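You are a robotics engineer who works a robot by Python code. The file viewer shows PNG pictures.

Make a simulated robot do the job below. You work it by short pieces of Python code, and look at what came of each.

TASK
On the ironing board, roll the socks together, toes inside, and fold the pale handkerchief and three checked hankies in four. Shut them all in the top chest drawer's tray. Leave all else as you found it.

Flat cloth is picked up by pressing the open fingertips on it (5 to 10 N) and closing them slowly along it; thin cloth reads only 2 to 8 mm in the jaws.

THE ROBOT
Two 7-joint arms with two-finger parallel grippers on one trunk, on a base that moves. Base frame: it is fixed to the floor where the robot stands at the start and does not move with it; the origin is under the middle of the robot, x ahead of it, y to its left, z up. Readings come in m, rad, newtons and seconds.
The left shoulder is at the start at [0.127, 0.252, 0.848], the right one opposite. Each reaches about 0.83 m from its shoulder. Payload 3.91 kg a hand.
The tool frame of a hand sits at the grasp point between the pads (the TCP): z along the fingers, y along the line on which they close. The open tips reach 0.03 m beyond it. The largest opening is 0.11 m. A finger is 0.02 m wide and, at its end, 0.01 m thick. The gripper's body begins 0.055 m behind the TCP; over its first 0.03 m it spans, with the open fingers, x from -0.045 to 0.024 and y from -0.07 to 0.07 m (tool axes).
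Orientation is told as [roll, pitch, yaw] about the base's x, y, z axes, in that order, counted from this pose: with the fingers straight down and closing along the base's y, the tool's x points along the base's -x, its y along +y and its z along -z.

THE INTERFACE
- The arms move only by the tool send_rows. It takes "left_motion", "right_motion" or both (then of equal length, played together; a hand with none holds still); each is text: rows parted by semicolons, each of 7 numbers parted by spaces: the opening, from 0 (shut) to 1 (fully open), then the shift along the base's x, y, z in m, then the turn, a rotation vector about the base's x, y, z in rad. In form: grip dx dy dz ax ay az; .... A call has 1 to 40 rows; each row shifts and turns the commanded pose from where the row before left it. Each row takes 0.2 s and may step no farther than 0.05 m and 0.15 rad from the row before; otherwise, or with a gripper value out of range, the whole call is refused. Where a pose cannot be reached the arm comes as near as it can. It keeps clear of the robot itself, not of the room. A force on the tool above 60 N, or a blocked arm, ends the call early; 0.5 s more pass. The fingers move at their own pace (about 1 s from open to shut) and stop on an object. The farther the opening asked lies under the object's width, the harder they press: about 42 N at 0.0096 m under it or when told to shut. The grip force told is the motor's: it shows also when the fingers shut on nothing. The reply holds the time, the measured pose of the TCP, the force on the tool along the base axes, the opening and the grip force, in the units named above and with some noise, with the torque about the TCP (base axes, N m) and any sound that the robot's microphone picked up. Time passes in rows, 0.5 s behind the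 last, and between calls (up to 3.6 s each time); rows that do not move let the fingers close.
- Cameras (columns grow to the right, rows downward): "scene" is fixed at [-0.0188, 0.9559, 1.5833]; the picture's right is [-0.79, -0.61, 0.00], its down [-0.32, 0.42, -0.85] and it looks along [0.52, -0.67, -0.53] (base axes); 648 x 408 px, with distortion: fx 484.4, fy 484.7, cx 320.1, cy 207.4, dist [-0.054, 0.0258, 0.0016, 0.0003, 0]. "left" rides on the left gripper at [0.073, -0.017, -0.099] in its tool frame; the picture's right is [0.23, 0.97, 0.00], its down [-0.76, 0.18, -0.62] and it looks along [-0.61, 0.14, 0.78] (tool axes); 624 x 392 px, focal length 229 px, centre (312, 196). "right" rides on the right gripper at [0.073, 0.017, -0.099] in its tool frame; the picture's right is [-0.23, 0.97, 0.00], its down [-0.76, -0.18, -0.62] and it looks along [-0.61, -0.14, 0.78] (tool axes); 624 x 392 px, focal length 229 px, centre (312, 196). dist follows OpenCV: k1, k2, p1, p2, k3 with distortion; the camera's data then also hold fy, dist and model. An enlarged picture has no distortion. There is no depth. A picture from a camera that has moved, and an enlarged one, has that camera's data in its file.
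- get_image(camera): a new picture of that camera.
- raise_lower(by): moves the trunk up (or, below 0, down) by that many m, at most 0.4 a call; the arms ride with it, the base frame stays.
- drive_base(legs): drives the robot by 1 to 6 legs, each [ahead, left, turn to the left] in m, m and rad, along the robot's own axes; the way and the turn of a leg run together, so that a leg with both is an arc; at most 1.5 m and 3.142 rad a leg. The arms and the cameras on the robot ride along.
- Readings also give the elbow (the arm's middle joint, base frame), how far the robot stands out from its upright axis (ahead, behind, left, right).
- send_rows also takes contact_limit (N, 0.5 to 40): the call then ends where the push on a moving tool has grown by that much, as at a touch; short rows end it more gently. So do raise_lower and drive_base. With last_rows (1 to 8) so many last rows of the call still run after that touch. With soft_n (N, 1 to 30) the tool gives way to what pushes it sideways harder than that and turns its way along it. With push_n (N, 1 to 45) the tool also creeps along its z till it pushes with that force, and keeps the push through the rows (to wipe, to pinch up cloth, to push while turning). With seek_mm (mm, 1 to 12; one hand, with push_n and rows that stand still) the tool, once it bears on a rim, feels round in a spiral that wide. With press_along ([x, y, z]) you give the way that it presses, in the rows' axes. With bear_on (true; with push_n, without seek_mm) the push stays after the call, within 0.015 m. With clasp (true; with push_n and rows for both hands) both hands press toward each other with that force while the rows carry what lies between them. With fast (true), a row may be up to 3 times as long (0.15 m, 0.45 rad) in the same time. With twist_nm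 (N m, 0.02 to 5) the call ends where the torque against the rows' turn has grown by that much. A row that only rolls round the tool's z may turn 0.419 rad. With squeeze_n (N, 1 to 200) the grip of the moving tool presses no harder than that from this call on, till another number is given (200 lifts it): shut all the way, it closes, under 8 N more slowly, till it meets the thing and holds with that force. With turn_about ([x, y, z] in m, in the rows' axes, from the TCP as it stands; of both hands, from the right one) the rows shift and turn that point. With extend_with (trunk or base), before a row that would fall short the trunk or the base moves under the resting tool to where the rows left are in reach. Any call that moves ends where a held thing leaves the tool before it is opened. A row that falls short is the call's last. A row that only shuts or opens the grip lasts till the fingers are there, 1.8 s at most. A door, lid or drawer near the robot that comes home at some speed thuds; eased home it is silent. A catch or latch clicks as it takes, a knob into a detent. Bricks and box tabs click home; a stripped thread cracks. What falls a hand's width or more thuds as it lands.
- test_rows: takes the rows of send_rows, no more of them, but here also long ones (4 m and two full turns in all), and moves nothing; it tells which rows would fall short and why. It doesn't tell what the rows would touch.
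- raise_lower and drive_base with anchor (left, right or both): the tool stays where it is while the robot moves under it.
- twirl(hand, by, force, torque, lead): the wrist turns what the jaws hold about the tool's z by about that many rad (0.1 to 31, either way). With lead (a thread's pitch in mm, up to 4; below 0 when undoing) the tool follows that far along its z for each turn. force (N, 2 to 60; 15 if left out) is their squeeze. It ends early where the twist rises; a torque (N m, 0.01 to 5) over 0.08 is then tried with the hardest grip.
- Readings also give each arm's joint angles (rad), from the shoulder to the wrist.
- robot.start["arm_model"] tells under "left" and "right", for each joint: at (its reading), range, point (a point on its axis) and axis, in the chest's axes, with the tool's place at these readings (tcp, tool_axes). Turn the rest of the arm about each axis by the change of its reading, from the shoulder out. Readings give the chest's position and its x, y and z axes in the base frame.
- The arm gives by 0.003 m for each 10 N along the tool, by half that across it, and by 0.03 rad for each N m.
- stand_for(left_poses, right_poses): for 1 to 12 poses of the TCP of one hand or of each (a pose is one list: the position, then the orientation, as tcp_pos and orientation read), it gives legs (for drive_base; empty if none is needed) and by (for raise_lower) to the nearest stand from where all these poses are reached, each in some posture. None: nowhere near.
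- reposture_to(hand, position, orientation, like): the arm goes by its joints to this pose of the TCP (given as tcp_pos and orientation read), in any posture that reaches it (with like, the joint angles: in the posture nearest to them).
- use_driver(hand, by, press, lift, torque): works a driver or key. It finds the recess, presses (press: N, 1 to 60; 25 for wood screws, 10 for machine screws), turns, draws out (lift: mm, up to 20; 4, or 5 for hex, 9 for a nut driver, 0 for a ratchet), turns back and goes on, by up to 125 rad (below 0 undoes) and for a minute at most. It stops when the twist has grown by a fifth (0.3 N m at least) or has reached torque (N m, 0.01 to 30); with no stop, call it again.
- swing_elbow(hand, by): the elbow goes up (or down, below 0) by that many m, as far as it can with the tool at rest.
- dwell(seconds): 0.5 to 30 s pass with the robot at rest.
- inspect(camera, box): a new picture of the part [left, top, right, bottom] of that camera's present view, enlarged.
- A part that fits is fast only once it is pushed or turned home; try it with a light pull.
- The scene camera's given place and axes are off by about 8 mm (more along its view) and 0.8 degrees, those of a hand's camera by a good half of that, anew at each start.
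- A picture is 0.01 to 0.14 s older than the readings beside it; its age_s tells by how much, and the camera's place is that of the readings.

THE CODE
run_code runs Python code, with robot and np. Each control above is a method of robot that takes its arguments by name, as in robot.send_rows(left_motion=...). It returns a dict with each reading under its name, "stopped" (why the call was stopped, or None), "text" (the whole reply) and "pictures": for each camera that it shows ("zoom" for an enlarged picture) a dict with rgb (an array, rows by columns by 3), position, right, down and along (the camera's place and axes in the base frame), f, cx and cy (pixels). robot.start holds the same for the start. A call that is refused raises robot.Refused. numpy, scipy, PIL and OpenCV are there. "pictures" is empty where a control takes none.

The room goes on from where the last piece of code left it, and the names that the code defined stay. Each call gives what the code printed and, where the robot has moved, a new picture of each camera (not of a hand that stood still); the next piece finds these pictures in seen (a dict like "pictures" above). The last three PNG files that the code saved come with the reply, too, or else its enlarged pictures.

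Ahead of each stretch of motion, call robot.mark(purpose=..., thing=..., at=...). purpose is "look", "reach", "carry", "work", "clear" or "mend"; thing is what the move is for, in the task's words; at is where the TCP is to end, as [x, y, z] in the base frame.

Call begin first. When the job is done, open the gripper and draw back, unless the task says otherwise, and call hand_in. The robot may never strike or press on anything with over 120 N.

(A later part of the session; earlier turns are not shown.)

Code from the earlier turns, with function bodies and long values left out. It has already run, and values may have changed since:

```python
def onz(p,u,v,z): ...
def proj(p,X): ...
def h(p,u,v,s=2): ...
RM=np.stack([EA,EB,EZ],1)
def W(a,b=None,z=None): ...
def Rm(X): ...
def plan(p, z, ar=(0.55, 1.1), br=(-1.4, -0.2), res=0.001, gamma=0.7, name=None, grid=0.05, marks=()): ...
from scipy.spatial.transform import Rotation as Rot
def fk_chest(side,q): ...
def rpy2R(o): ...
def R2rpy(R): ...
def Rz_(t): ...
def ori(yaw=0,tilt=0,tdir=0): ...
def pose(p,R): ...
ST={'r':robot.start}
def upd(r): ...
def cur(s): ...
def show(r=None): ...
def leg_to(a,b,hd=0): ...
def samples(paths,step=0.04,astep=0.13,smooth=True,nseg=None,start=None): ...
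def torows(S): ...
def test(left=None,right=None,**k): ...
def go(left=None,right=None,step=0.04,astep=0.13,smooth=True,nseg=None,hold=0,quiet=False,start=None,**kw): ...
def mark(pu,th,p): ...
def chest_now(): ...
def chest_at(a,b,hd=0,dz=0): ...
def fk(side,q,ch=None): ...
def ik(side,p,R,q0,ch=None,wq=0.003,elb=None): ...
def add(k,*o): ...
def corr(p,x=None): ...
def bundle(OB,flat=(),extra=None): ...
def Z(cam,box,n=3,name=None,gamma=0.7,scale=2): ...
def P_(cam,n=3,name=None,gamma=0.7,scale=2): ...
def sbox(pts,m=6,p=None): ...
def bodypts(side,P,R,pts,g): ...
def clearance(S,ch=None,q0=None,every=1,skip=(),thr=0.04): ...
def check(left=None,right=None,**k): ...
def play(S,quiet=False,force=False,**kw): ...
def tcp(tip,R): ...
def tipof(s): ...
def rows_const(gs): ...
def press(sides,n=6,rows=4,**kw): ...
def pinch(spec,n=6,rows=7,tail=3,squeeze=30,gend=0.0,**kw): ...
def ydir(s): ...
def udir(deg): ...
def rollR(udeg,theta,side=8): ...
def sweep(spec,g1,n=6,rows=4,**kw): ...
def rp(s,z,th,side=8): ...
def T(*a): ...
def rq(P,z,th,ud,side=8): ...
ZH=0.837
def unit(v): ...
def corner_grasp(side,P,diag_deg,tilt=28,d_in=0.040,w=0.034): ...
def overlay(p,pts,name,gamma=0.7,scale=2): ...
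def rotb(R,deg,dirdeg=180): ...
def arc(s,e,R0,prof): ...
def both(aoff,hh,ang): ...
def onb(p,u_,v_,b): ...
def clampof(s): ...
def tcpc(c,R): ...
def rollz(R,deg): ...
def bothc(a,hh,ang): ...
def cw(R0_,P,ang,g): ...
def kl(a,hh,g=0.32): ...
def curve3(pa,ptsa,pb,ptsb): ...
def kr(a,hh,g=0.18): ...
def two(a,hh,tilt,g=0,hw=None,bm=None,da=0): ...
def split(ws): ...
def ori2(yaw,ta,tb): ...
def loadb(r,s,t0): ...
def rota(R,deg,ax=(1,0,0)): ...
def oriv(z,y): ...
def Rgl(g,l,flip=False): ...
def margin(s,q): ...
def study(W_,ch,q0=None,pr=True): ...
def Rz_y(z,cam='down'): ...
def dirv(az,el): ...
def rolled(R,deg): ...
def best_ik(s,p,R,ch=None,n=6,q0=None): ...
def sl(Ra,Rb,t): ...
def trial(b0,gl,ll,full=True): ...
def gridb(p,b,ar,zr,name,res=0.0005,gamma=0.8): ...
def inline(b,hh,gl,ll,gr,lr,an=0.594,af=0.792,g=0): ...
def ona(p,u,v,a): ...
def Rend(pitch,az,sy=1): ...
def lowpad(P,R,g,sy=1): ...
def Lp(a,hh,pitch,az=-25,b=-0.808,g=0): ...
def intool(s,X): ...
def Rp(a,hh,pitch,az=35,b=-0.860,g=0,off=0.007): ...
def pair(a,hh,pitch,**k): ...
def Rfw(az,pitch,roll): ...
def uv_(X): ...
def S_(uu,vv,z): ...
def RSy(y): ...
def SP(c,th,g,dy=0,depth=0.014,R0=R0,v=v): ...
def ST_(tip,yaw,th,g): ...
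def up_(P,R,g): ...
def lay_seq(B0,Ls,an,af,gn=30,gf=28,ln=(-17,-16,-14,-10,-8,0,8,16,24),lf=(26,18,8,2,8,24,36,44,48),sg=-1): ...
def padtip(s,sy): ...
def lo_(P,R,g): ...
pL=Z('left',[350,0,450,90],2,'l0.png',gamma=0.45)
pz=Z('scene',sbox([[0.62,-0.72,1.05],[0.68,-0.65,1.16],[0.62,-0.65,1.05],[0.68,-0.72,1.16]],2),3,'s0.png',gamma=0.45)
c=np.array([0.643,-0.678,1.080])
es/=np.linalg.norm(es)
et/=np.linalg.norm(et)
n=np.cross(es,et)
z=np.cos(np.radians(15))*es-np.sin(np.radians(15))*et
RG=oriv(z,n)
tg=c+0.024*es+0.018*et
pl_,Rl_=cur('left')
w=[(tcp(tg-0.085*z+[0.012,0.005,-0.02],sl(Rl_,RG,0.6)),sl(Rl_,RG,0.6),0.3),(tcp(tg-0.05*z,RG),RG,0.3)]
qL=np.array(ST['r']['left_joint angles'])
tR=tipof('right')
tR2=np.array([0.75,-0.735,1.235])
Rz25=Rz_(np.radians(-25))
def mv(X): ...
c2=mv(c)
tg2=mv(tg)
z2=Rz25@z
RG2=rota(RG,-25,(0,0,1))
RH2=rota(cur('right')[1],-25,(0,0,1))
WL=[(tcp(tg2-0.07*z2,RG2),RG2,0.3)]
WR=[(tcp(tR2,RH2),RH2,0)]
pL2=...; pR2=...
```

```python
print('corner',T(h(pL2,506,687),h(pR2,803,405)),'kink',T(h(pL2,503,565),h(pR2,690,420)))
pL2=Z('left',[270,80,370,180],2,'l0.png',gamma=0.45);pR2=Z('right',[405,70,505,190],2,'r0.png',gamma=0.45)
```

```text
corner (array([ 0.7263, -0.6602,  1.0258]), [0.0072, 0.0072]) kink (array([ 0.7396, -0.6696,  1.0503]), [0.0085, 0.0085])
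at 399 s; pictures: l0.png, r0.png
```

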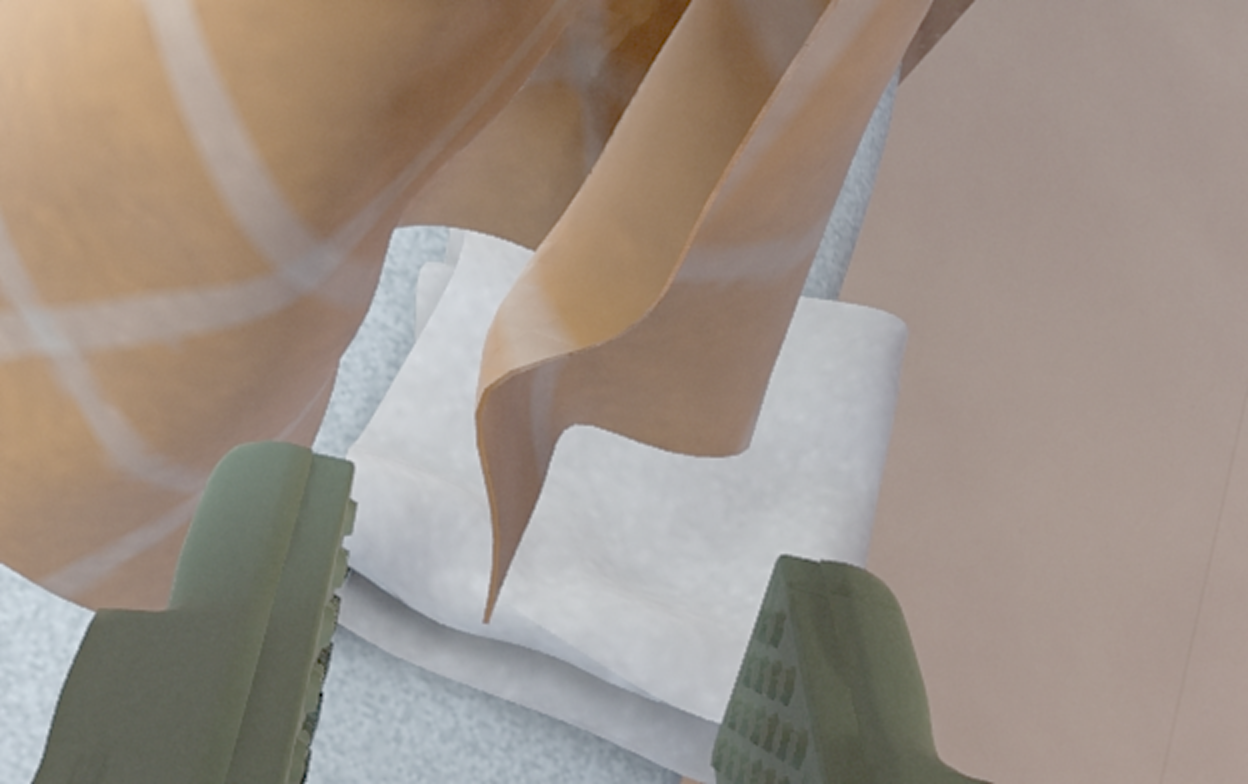

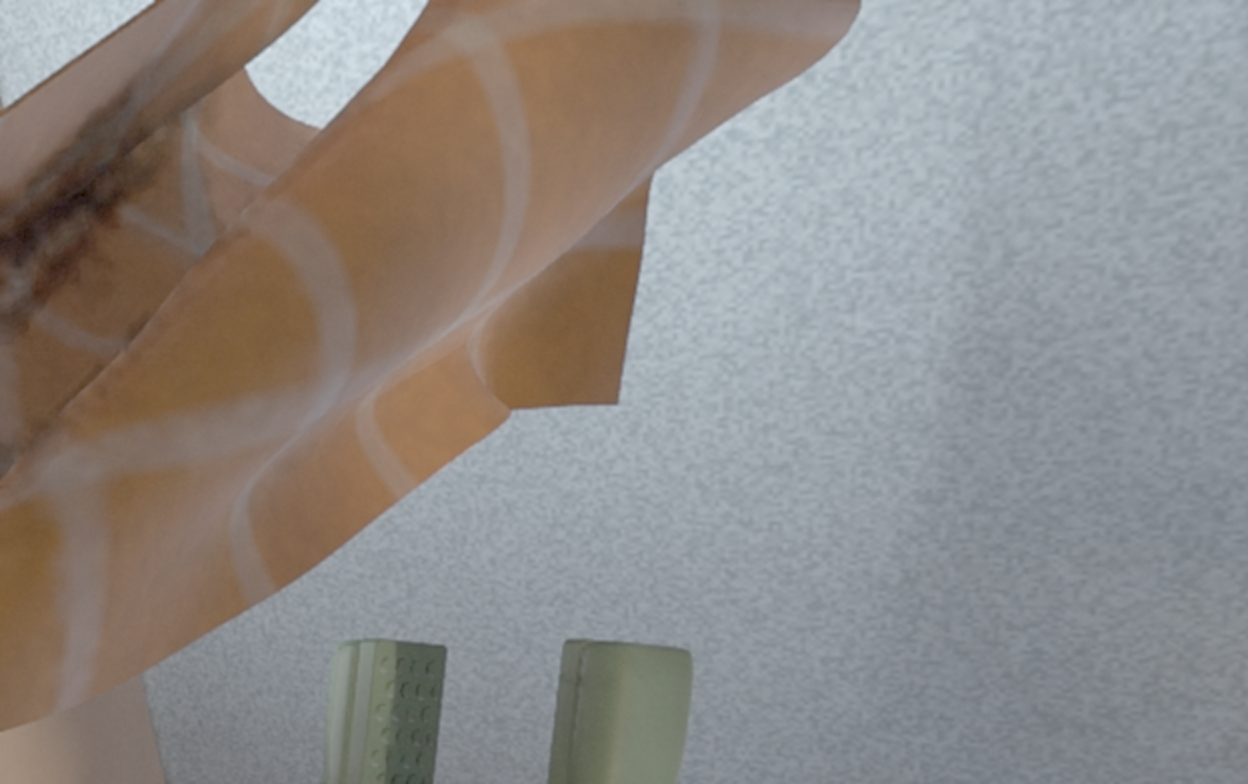

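```python
p,R=cur('left');Rr=RM.T@R;wd=ST['r']['left_width']/2
pts=[p+Rr@[x,y,0.03] for y in (-wd-0.01,-wd,wd,wd+0.01) for x in (-0.01,0.01)]
print((proj(pR2,W(np.array(pts)))*2).round())
print('A',T(h(pL2,487,623),h(pR2,510,410)),'B',T(h(pL2,487,623),h(pR2,620,403)))
# earlier left view moved along with the cloth
import copy
def moved(p):
    q=dict(p);Rw=RM@Rz25@RM.T
    q['position']=W(mv(Rm(p['position'])))
    for k in ('right','down','along'): q[k]=Rw@np.array(p[k])
    return q
pLm=moved(pL);pzm=moved(pz)
print('LL',T(h(pLm,642,673),h(pL2,487,623)),'S+L2',T(h(pzm,713,570),h(pL2,487,623)))
print('top stripe',T(h(pLm,665,280),h(pL2,550,358)),T(h(pzm,674,400),h(pL2,550,358)))
print('side stripe',T(h(pLm,505,590),h(pL2,548,470)),T(h(pzm,688,585),h(pL2,548,470)))
```

```text
[[373. 673.]
 [300. 667.]
 [420. 674.]
 [346. 668.]
 [595. 677.]
 [519. 670.]
 [657. 677.]
 [581. 670.]]
A (array([ 0.7395, -0.6568,  1.0403]), [0.005, 0.005]) B (array([ 0.7311, -0.6568,  1.0325]), [0.0029, 0.0029])
LL (array([ 0.7373, -0.6519,  1.0465]), [0.0012, 0.0012]) S+L2 (array([ 0.73  , -0.6546,  1.0389]), [0.0049, 0.0049])
top stripe (array([ 0.7463, -0.6668,  1.0719]), [0.001, 0.001]) (array([ 0.7389, -0.669 ,  1.0668]), [0.0059, 0.0059])
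side stripe (array([ 0.7348, -0.6812,  1.033 ]), [0.0017, 0.0017]) (array([ 0.7286, -0.6832,  1.0274]), [0.0039, 0.0039])
at 399 s; pictures: none, as the robot has not moved
```

```python
tg2=np.array([0.739,-0.683,1.047])
r=go(left=[(tcp(tg2,RG2),RG2,0.27)],step=0.02,quiet=True)
pL3=Z('left',[260,110,380,230],2,'l0.png',gamma=0.45);pR2=Z('right',[405,70,505,190],2,'r0.png',gamma=0.45)
```

```text
at 401 s; pictures: scene, left, l0.png, r0.png
```

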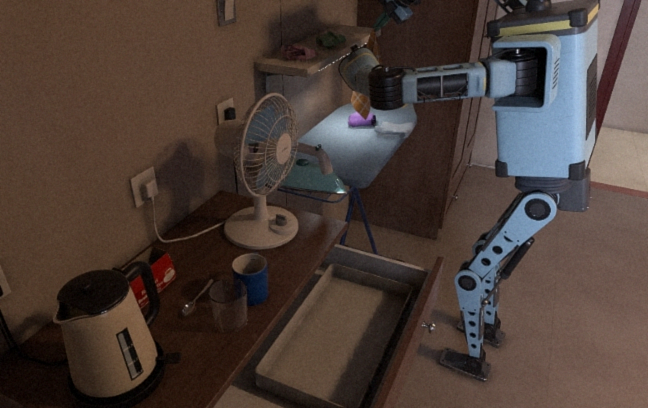

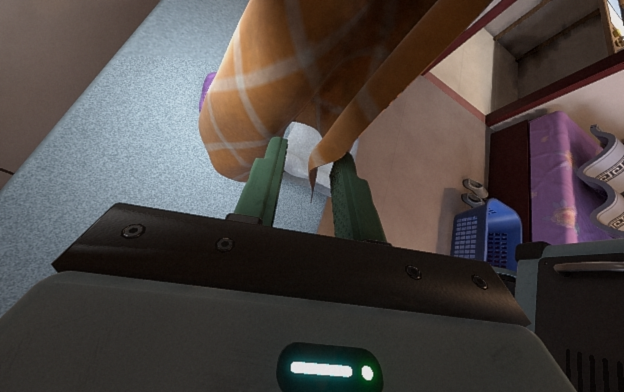

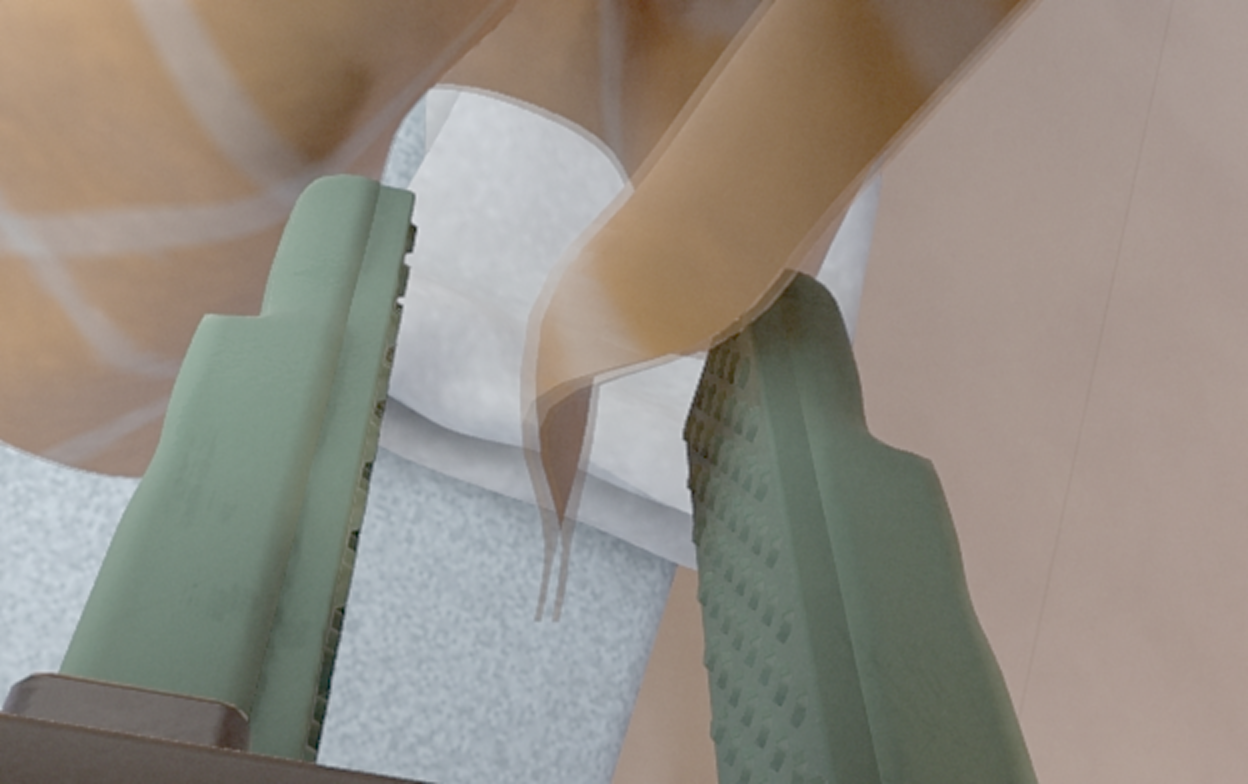

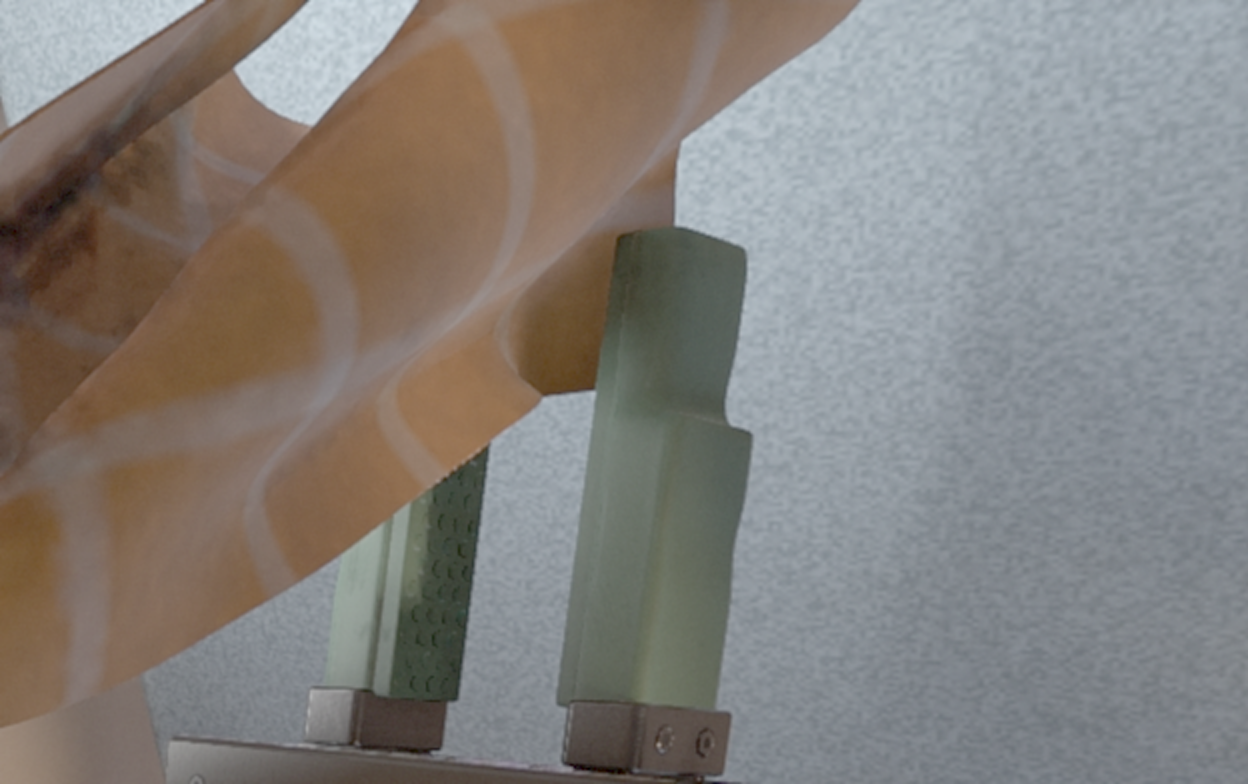

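```python
X=T(h(pL2,487,623),h(pL3,548,620));print(X,intool('left',X[0]))
X=T(h(pR2,542,398),h(pL3,548,620));print(X,intool('left',X[0]))
X=T(h(pL2,487,390),h(pL3,535,405));print('kink',X,intool('left',X[0]))
```

```text
(array([ 0.7348, -0.652 ,  1.0472]), [0.0023, 0.0023]) [-0.0182 -0.0022 -0.0251]
(array([ 0.7345, -0.6582,  1.0416]), [0.0048, 0.0048]) [-0.0193 -0.0021 -0.0168]
kink (array([ 0.7489, -0.6605,  1.0715]), [0.0014, 0.0014]) [ 0.0095 -0.0085 -0.0322]
at 401 s; pictures: none, as the robot has not moved
```

```python
r=go(left=[(None,None,0.0)],nseg=[1],squeeze_n=200,quiet=True);print(ST['r']['left_width'])
B0=-0.603
Rn0,Rf0=Rgl(30,17),Rgl(15,-26)
pl_,Rl_=cur('left');pr_,Rr_=cur('right');tl,tr=tipof('left'),tipof('right')
nE,fE=np.array([0.617,-0.615,1.10]),np.array([0.79,-0.615,1.09])
WL=[];WR=[]
for t,dn,df in [(0.35,[-0.01,0,0.0],[0,0,0]),(0.7,[-0.005,0,0.0],[0.003,0,0]),(1,[0,0,0],[0,0,0])]:
    Ra,Rb=sl(Rl_,Rf0,t),sl(Rr_,Rn0,t);a_=tl+(fE-tl)*t+df;b_=tr+(nE-tr)*t+dn
    WL.append((tcp(a_,Ra),Ra,0));WR.append((tcp(b_,Rb),Rb,0));print(np.linalg.norm(a_-b_))
check(left=WL,right=WR)
```

```text
0.0019
0.14423065285487113
0.14150842688196438
0.17328877632437714
TEST 17 rows: every row is in reach
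left ik err 0.0000 q [ 1.89  0.63 -1.55  1.55  1.61 -1.13  1.12] elb [ 0.56 -0.27  1.26]
right ik err 0.0000 q [ 2.24  0.17 -1.81  1.99  1.3  -1.07  1.91] elb [ 0.48 -0.97  1.36]
hands (0.046, 'cam', 'body', 18)
near: {('left', 'shelf'): (0.017, 'body', 10)}
at 402 s; pictures: scene, left
```

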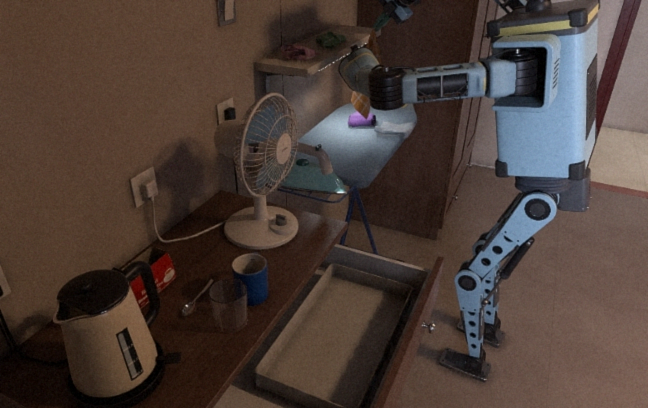

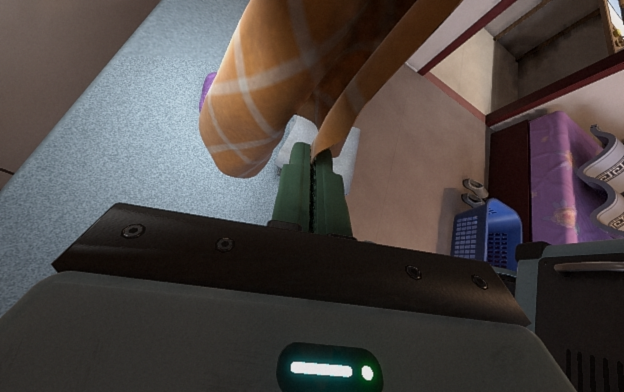

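```python
def spread(fE,nE,Rf,Rn,far='left',ts=(0.25,0.5,0.75,1),lag=1.0):
    near='right' if far=='left' else 'left'
    (pf,Rf_),(pn,Rn_)=cur(far),cur(near);tf,tn=tipof(far),tipof(near)
    d0,d1=tn-tf,np.array(nE)-np.array(fE);l0,l1=np.linalg.norm(d0),np.linalg.norm(d1)
    ax=np.cross(d0,d1);ang=np.arccos(d0@d1/l0/l1);ax/=np.linalg.norm(ax)
    F=[];N=[]
    for t in ts:
        d=Rot.from_rotvec(ax*ang*t).apply(d0)/l0*(l0+(l1-l0)*min(1,2*t))
        a_=tf+(np.array(fE)-tf)*[t**(1+lag),t,t];Ra,Rb=sl(Rf_,Rf,t),sl(Rn_,Rn,t)
        F.append((tcp(a_,Ra),Ra,0));N.append((tcp(a_+d,Rb),Rb,0))
    return F,N
WL,WR=spread([0.792,-0.615,1.105],[0.606,-0.615,1.119],Rf0,Rn0)
if check(left=WL,right=WR):
    mark('carry','checked hanky (orange)',WL[-1][0])
    r=go(left=WL,right=WR,step=0.03,astep=0.12)
    BG=sbox([[0.56,-0.68,0.82],[0.86,-0.55,1.15],[0.56,-0.55,0.82],[0.86,-0.68,1.15]],2)
    pz=Z('scene',BG,2,'s0.png',gamma=0.55);pL=P_('left',1,'l0.png',gamma=0.55);pR=P_('right',1,'r0.png',gamma=0.55)
```

```text
TEST 16 rows: every row is in reach
left ik err 0.0000 q [ 1.92  0.62 -1.53  1.53  1.63 -1.15  1.11] elb [ 0.56 -0.27  1.26]
right ik err 0.0000 q [ 2.34  0.16 -1.83  2.01  1.37 -1.03  1.93] elb [ 0.47 -0.96  1.39]
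hands (0.059, 'cam', 'body', 16)
near: {('left', 'shelf'): (0.031, 'body', 8)}
t 406.4 stopped None
l [ 0.7849 -0.6024  1.1314] z [ 0.25 -0.43 -0.87] y [ 0.    0.9  -0.44] F [0.2 1.  0.5] w 0.0019 g 42.1 q [ 1.89  0.61 -1.5   1.52  1.62 -1.17  1.1 ] elb [ 0.56 -0.27  1.26]
r [ 0.5917 -0.6229  1.1439] z [ 0.5   0.26 -0.82] y [-0.    0.95  0.3 ] F [-0.3 -0.7  0.9] w 0.0016 g 41.7 q [ 2.36  0.16 -1.85  2.02  1.37 -0.99  1.94] elb [ 0.47 -0.96  1.4 ]
base [ 0.1911 -0.6456] -7.8 chest [ 0.1971 -0.6471  1.2375] bow 14.0 out [0.61, 0.28, 0.49, 0.35] travel [-0.486, 0.028]
NOTE: ["left joints allow a turn about the tool's z of: [4.014, -1.92]", "right joints allow a turn about the tool's z of: [1.571, -4.887]"]
at 409 s; pictures: scene, right, left, s0.png, l0.png, r0.png
```

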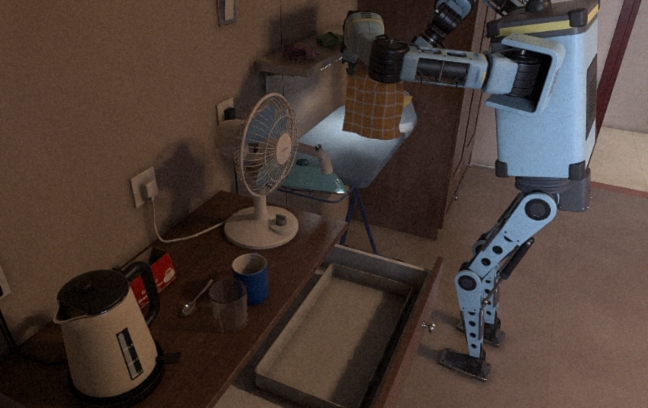

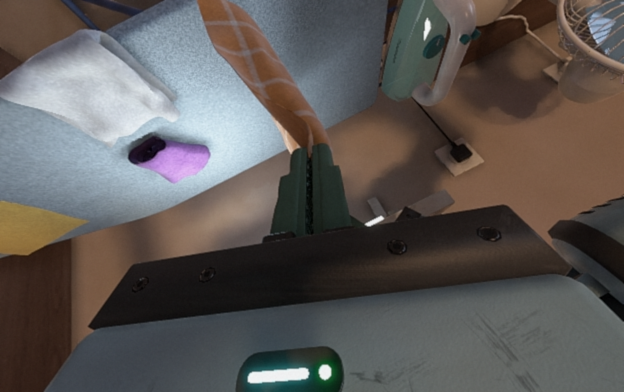

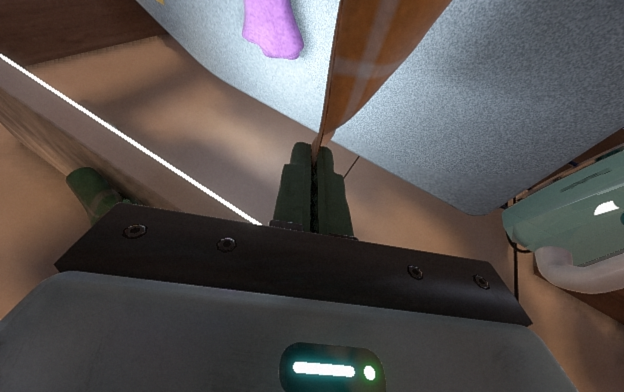

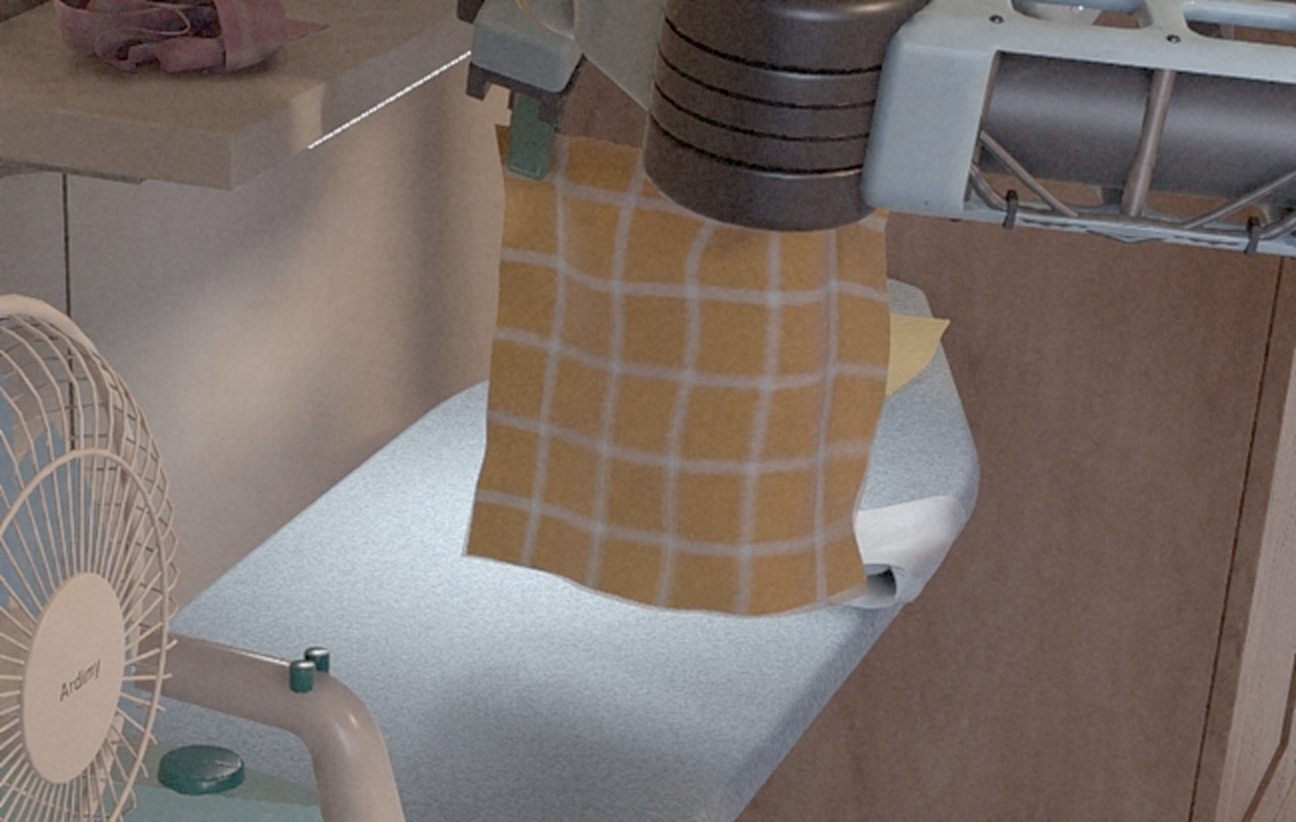

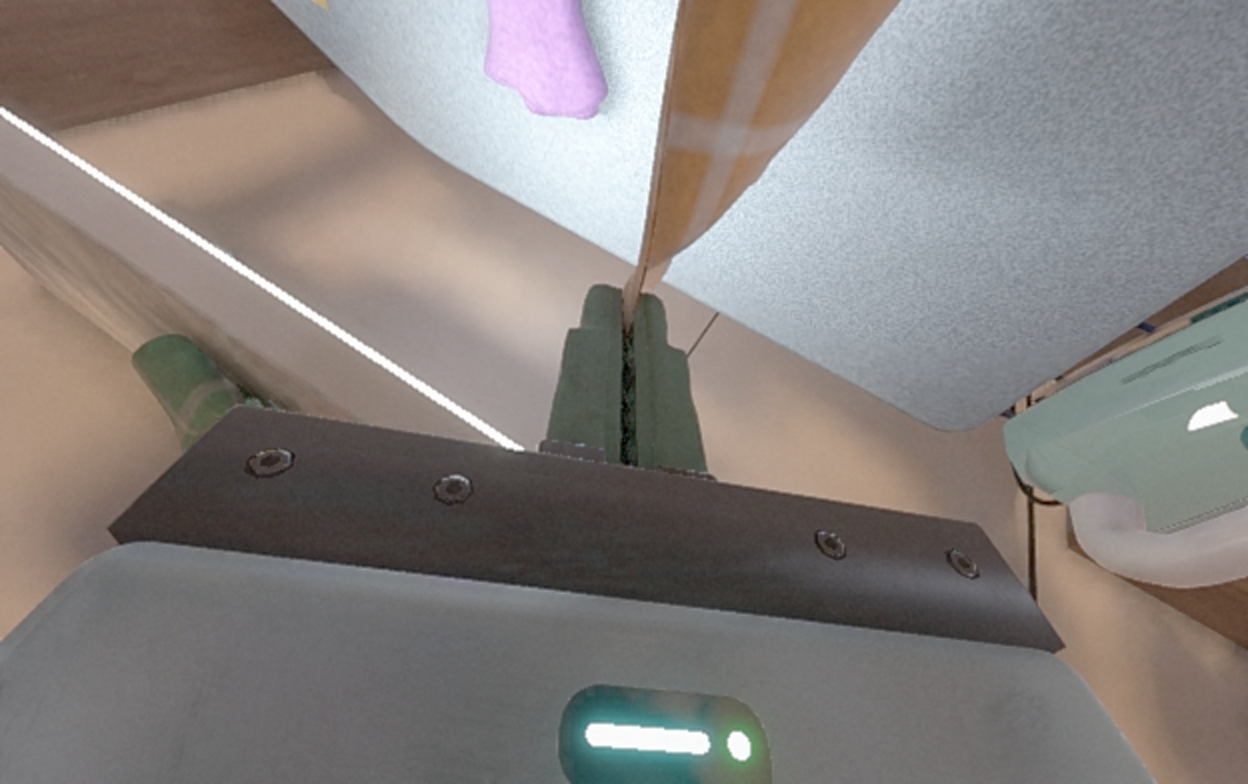

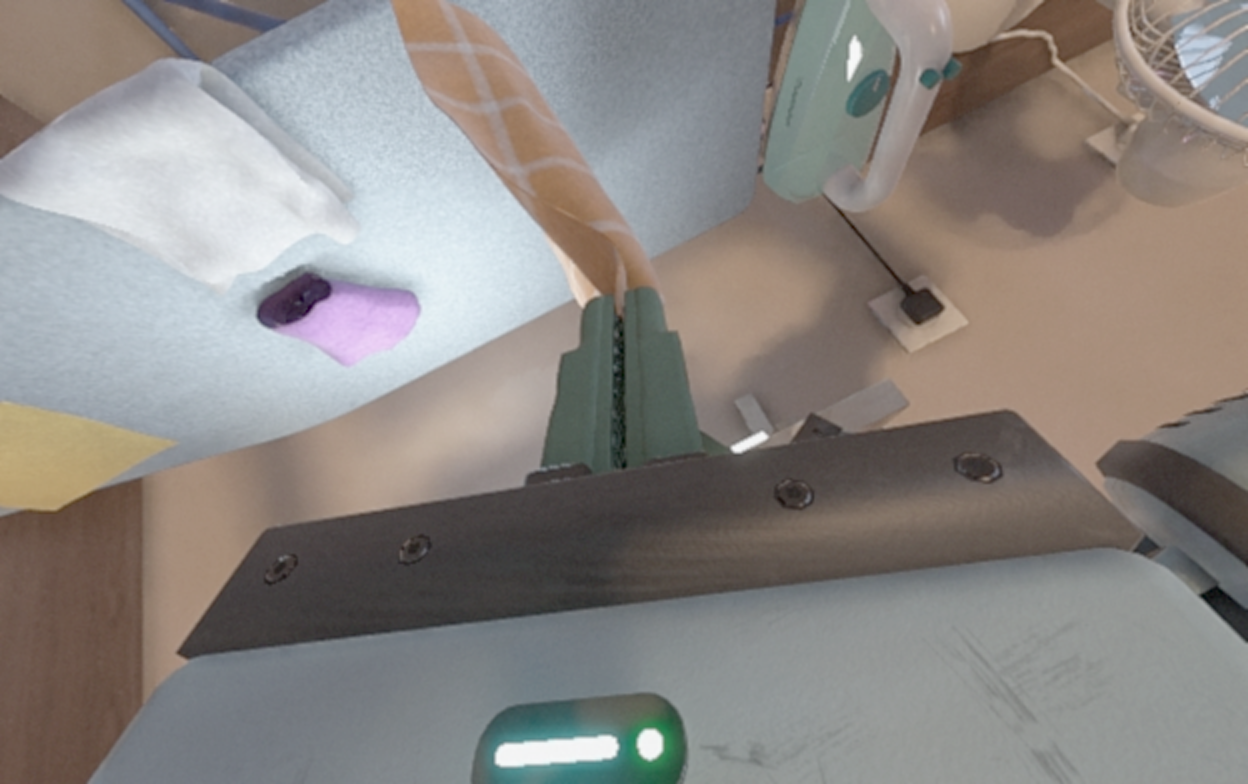

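```python
pz=Z('scene',BG,2,'s0.png',gamma=0.55)
for nm,(x,y) in dict(topfar=(497,125),tip=(527,178),botfar=(465,553),botmid=(660,607),bot3=(745,615),botnear=(866,592),near2=(889,340),near3=(855,515),far2=(486,440)).items(): print(nm,onb(pz,x/2,y/2,-0.615))
print(tipof('left'),tipof('right'))
```

```text
topfar [ 0.8057 -0.615   1.1191]
tip [ 0.7883 -0.615   1.0944]
botfar [ 0.8152 -0.615   0.8858]
botmid [ 0.7022 -0.615   0.8754]
bot3 [ 0.655  -0.615   0.8798]
botnear [ 0.5914 -0.615   0.9048]
near2 [ 0.5929 -0.615   1.0391]
near3 [ 0.6012 -0.615   0.9454]
far2 [ 0.8054 -0.615   0.9519]
[ 0.7925 -0.6152  1.1054] [ 0.6068 -0.615   1.1192]
at 409 s; pictures: s0.png
```

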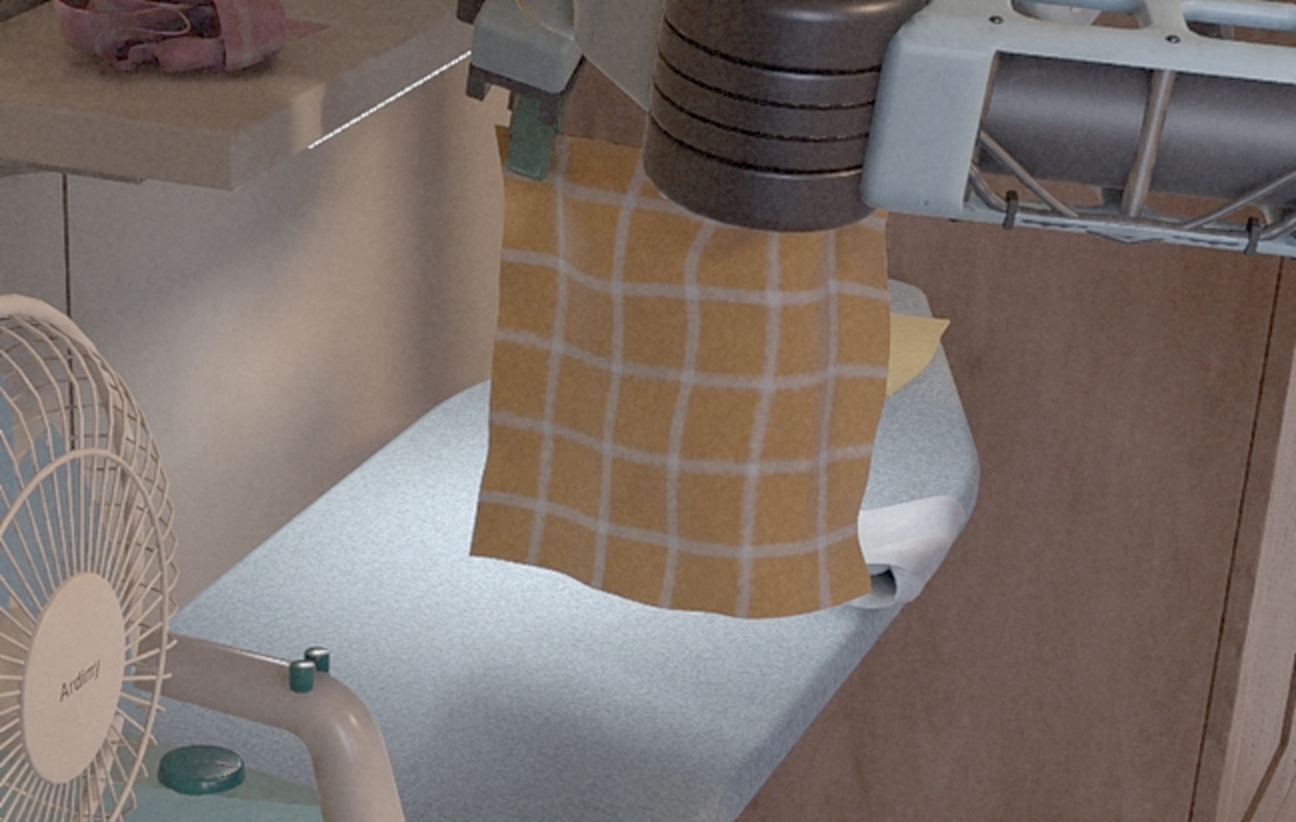

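```python
B0=-0.605;AN,AF=0.614,0.809
def il(db,hh,ln,lf,gn=30,gf=18,dn=0.013,g=0,sg=-1,an=None,af=None):
    """returns far, near poses; db: distance from the raw edge toward the fold"""
    Rn,Rf=Rgl(gn,sg*ln),Rgl(gf,sg*lf)
    return (tcp([af or AF,B0+sg*db,ZH+hh],Rf),Rf,g),(tcp([an or AN,B0+sg*db,ZH+hh+dn],Rn),Rn,g)
P1=[(-0.03,0.228,-17,22),(-0.012,0.208,-17,18),(0.02,0.198,-17,14),(0.05,0.186,-17,10),(0.075,0.168,-16,8),(0.097,0.14,-14,8)]
P2=[(0.113,0.108,-10,10),(0.10,0.088,-4,18),(0.072,0.064,4,30),(0.042,0.04,14,41),(0.022,0.021,24,47)]
W1=[il(*x) for x in P1];W2=[il(*x) for x in P2]
check(left=[w[0] for w in W1+W2],right=[w[1] for w in W1+W2])
```

```text
TEST 16 rows: every row is in reach
left ik err 0.0000 q [ 1.29  0.6  -1.42  1.29  1.68 -0.52  0.66] elb [ 0.52 -0.27  1.09]
right ik err 0.0000 q [ 1.9  -0.4  -2.25  1.49  1.25 -1.36  1.78] elb [ 0.5  -0.79  1.24]
hands (0.06, 'cam', 'body', 0)
near: {('left', 'shelf'): (0.039, 'body', 2), ('left', 'ironhandle'): (0.03, 'fore', 16), ('left', 'board'): (0.025, 'body', 16)}
at 409 s; pictures: scene
```

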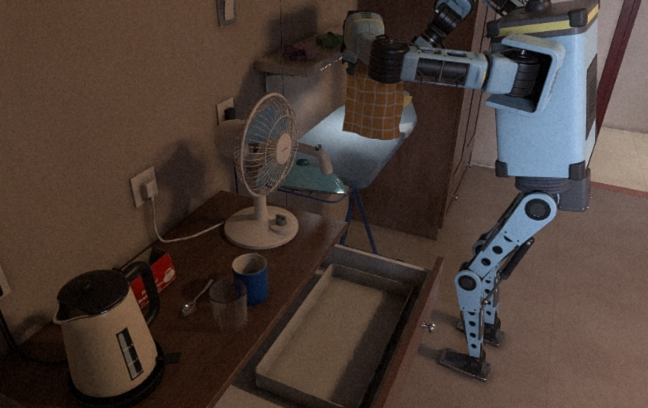

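```python
mark('work','checked hanky (orange)',W1[-1][0][0])
r=go(left=[w[0] for w in W1],right=[w[1] for w in W1],step=0.017)
BG2=sbox([[0.56,-0.74,0.82],[0.86,-0.55,1.0],[0.56,-0.55,0.82],[0.86,-0.74,1.0]],2)
pz=Z('scene',BG2,2,'s0.png',gamma=0.55);pL=P_('left',1,'l0.png',gamma=0.55);pR=P_('right',1,'r0.png',gamma=0.55)
```

```text
t 412.2 stopped None
l [ 0.7997 -0.698   1.0053] z [ 0.31 -0.13 -0.94] y [-0.    0.99 -0.14] F [0.5 1.1 0.6] w 0.0019 g 42.1 q [ 1.79  0.19 -1.7   1.19  1.36 -1.19  1.22] elb [ 0.58 -0.41  1.22]
r [ 0.5986 -0.7078  1.0154] z [ 0.5   0.21 -0.84] y [-0.    0.97  0.24] F [-0.3 -0.2  1. ] w 0.0016 g 41.8 q [ 2.17  0.29 -2.13  2.14  0.96 -0.92  2.06] elb [ 0.48 -1.01  1.34]
base [ 0.1911 -0.6456] -7.8 chest [ 0.1962 -0.6468  1.2387] bow 13.7 out [0.63, 0.28, 0.36, 0.4] travel [-0.486, 0.028]
NOTE: ["left joints allow a turn about the tool's z of: [4.189, -1.745]", "right joints allow a turn about the tool's z of: [2.443, -5.76]"]
at 412 s; pictures: scene, right, left, s0.png, l0.png, r0.png
```

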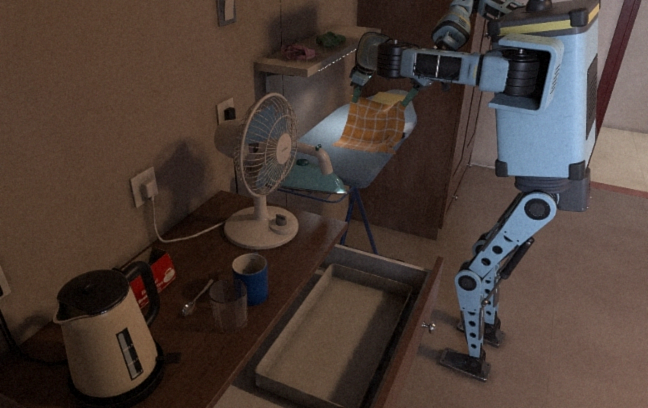

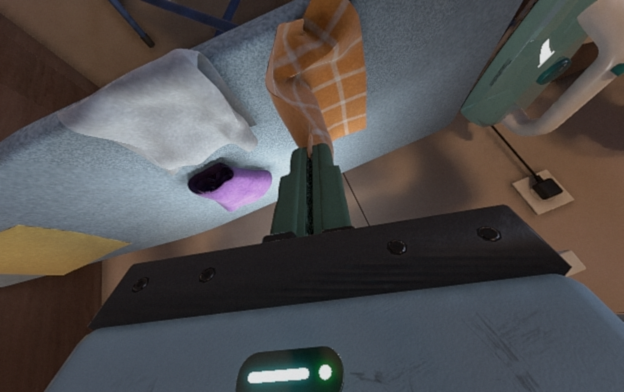

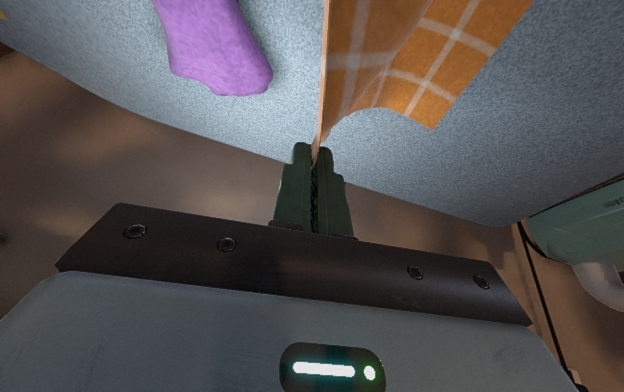

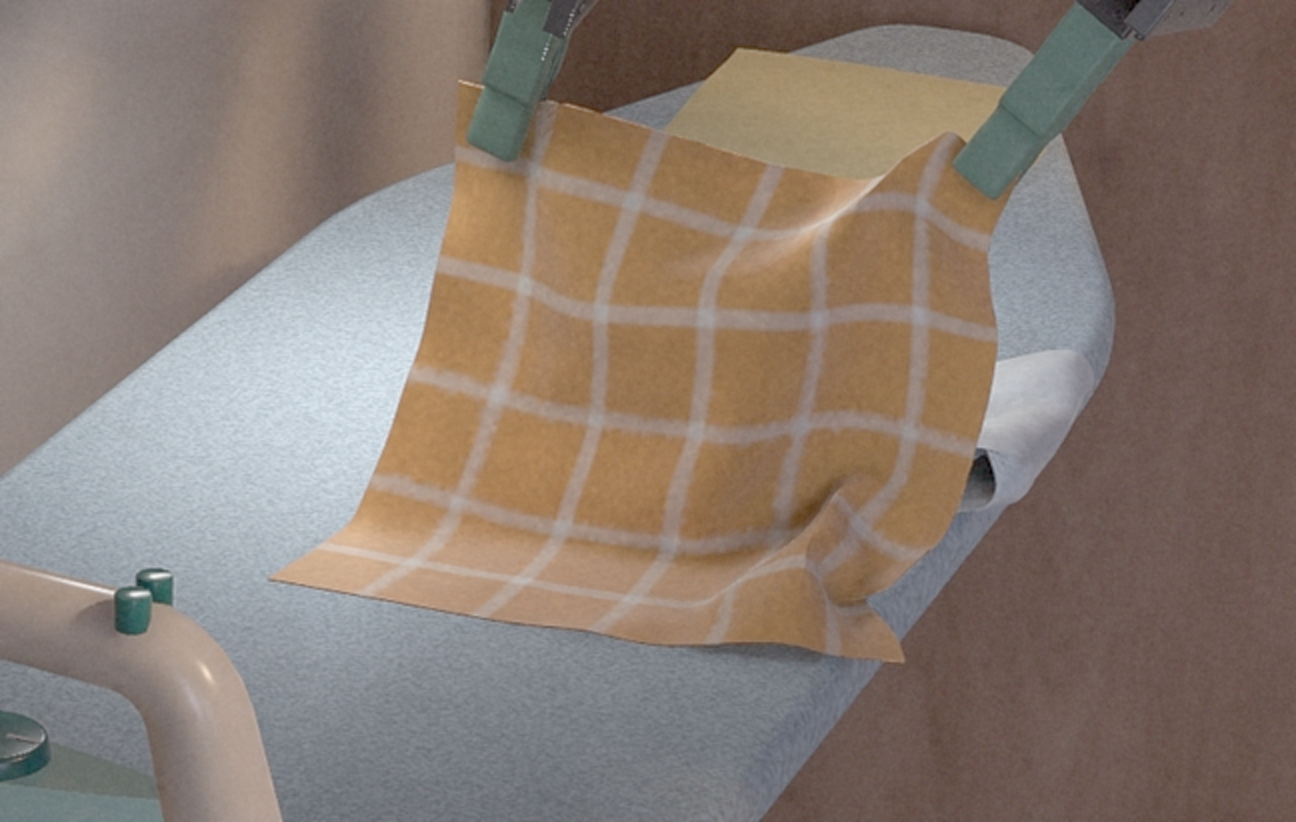

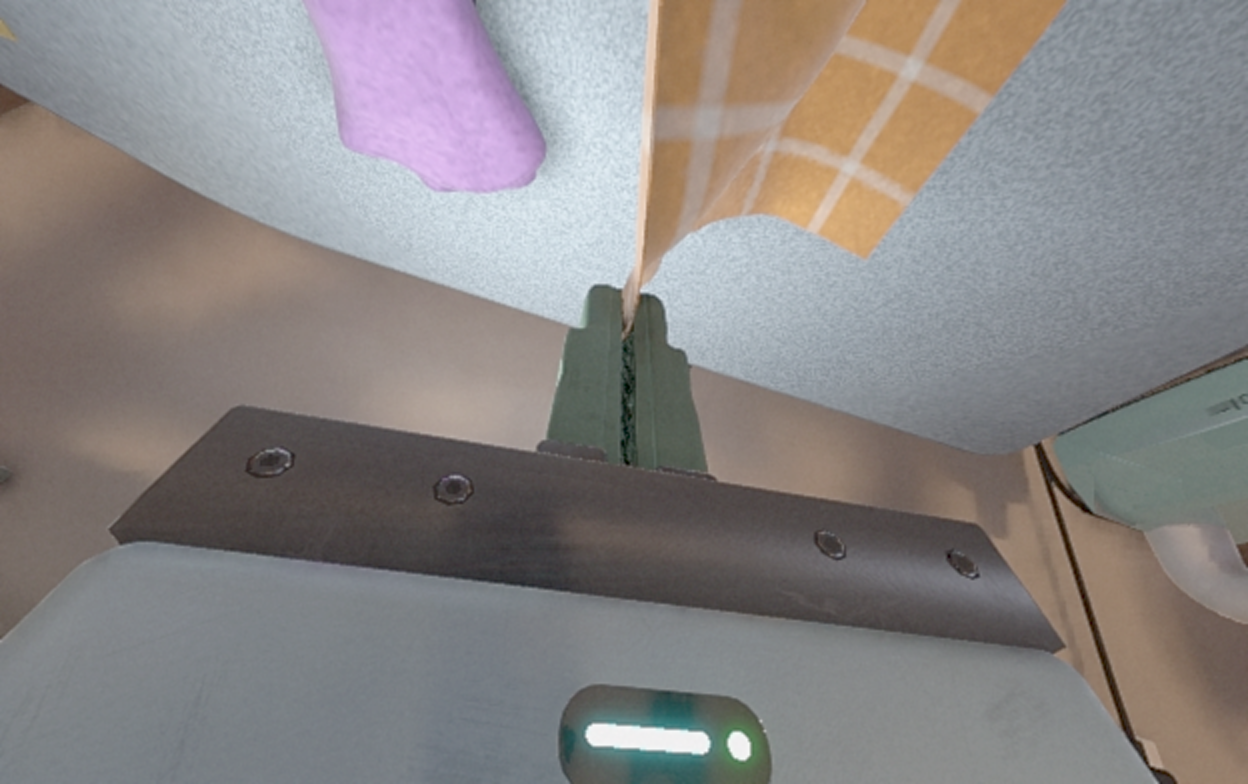

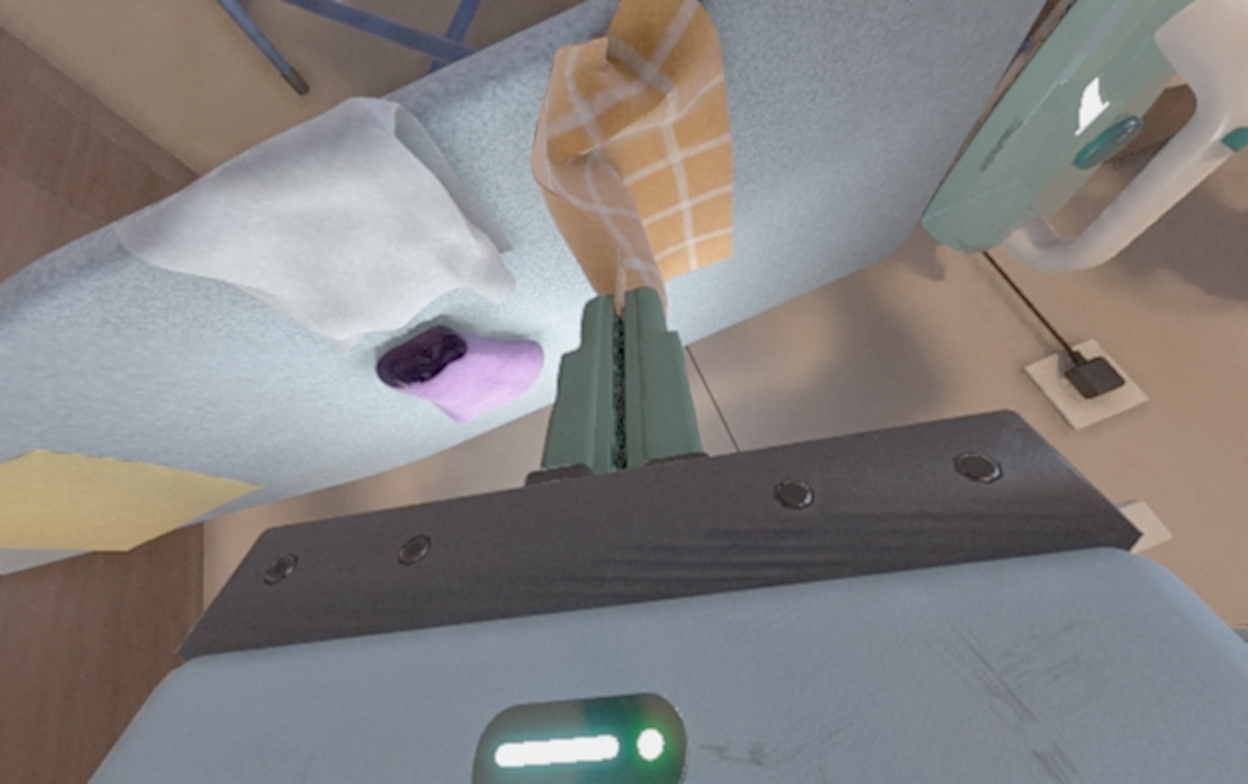

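```python
print('far',Rm(onz(pz,270/2,580/2,0.833)),Rm(onz(pL,866/2,258/2,0.834)),T(h(pz,270,580),h(pL,866,258)),T(h(pR,732,258),h(pL,866,258)))
for x,y in [(368,596),(484,614),(598,631),(712,644),(835,654),(904,661)]: print(Rm(onz(pz,x/2,y/2,0.834)))
pR3=Z('right',[255,0,385,110],2,'r1.png',gamma=0.5)
print('ridge',T(h(pz,838,488),h(pR,575,152)),T(h(pz,812,562),h(pR,668,92)))
```

```text
far [ 0.8411 -0.5838  0.833 ] [ 0.8466 -0.577   0.834 ] (array([ 0.8419, -0.5797,  0.8365]), [0.0026, 0.0026]) (array([ 0.8469, -0.5795,  0.832 ]), [0.0027, 0.0027])
[ 0.8013 -0.5845  0.834 ]
[ 0.7562 -0.5884  0.834 ]
[ 0.7127 -0.5928  0.834 ]
[ 0.6709 -0.6005  0.834 ]
[ 0.6273 -0.6119  0.834 ]
[ 0.6026 -0.6172  0.834 ]
ridge (array([ 0.6526, -0.6869,  0.8655]), [0.0007, 0.0007]) (array([ 0.6466, -0.6341,  0.8592]), [0.0013, 0.0013])
at 412 s; pictures: r1.png
```

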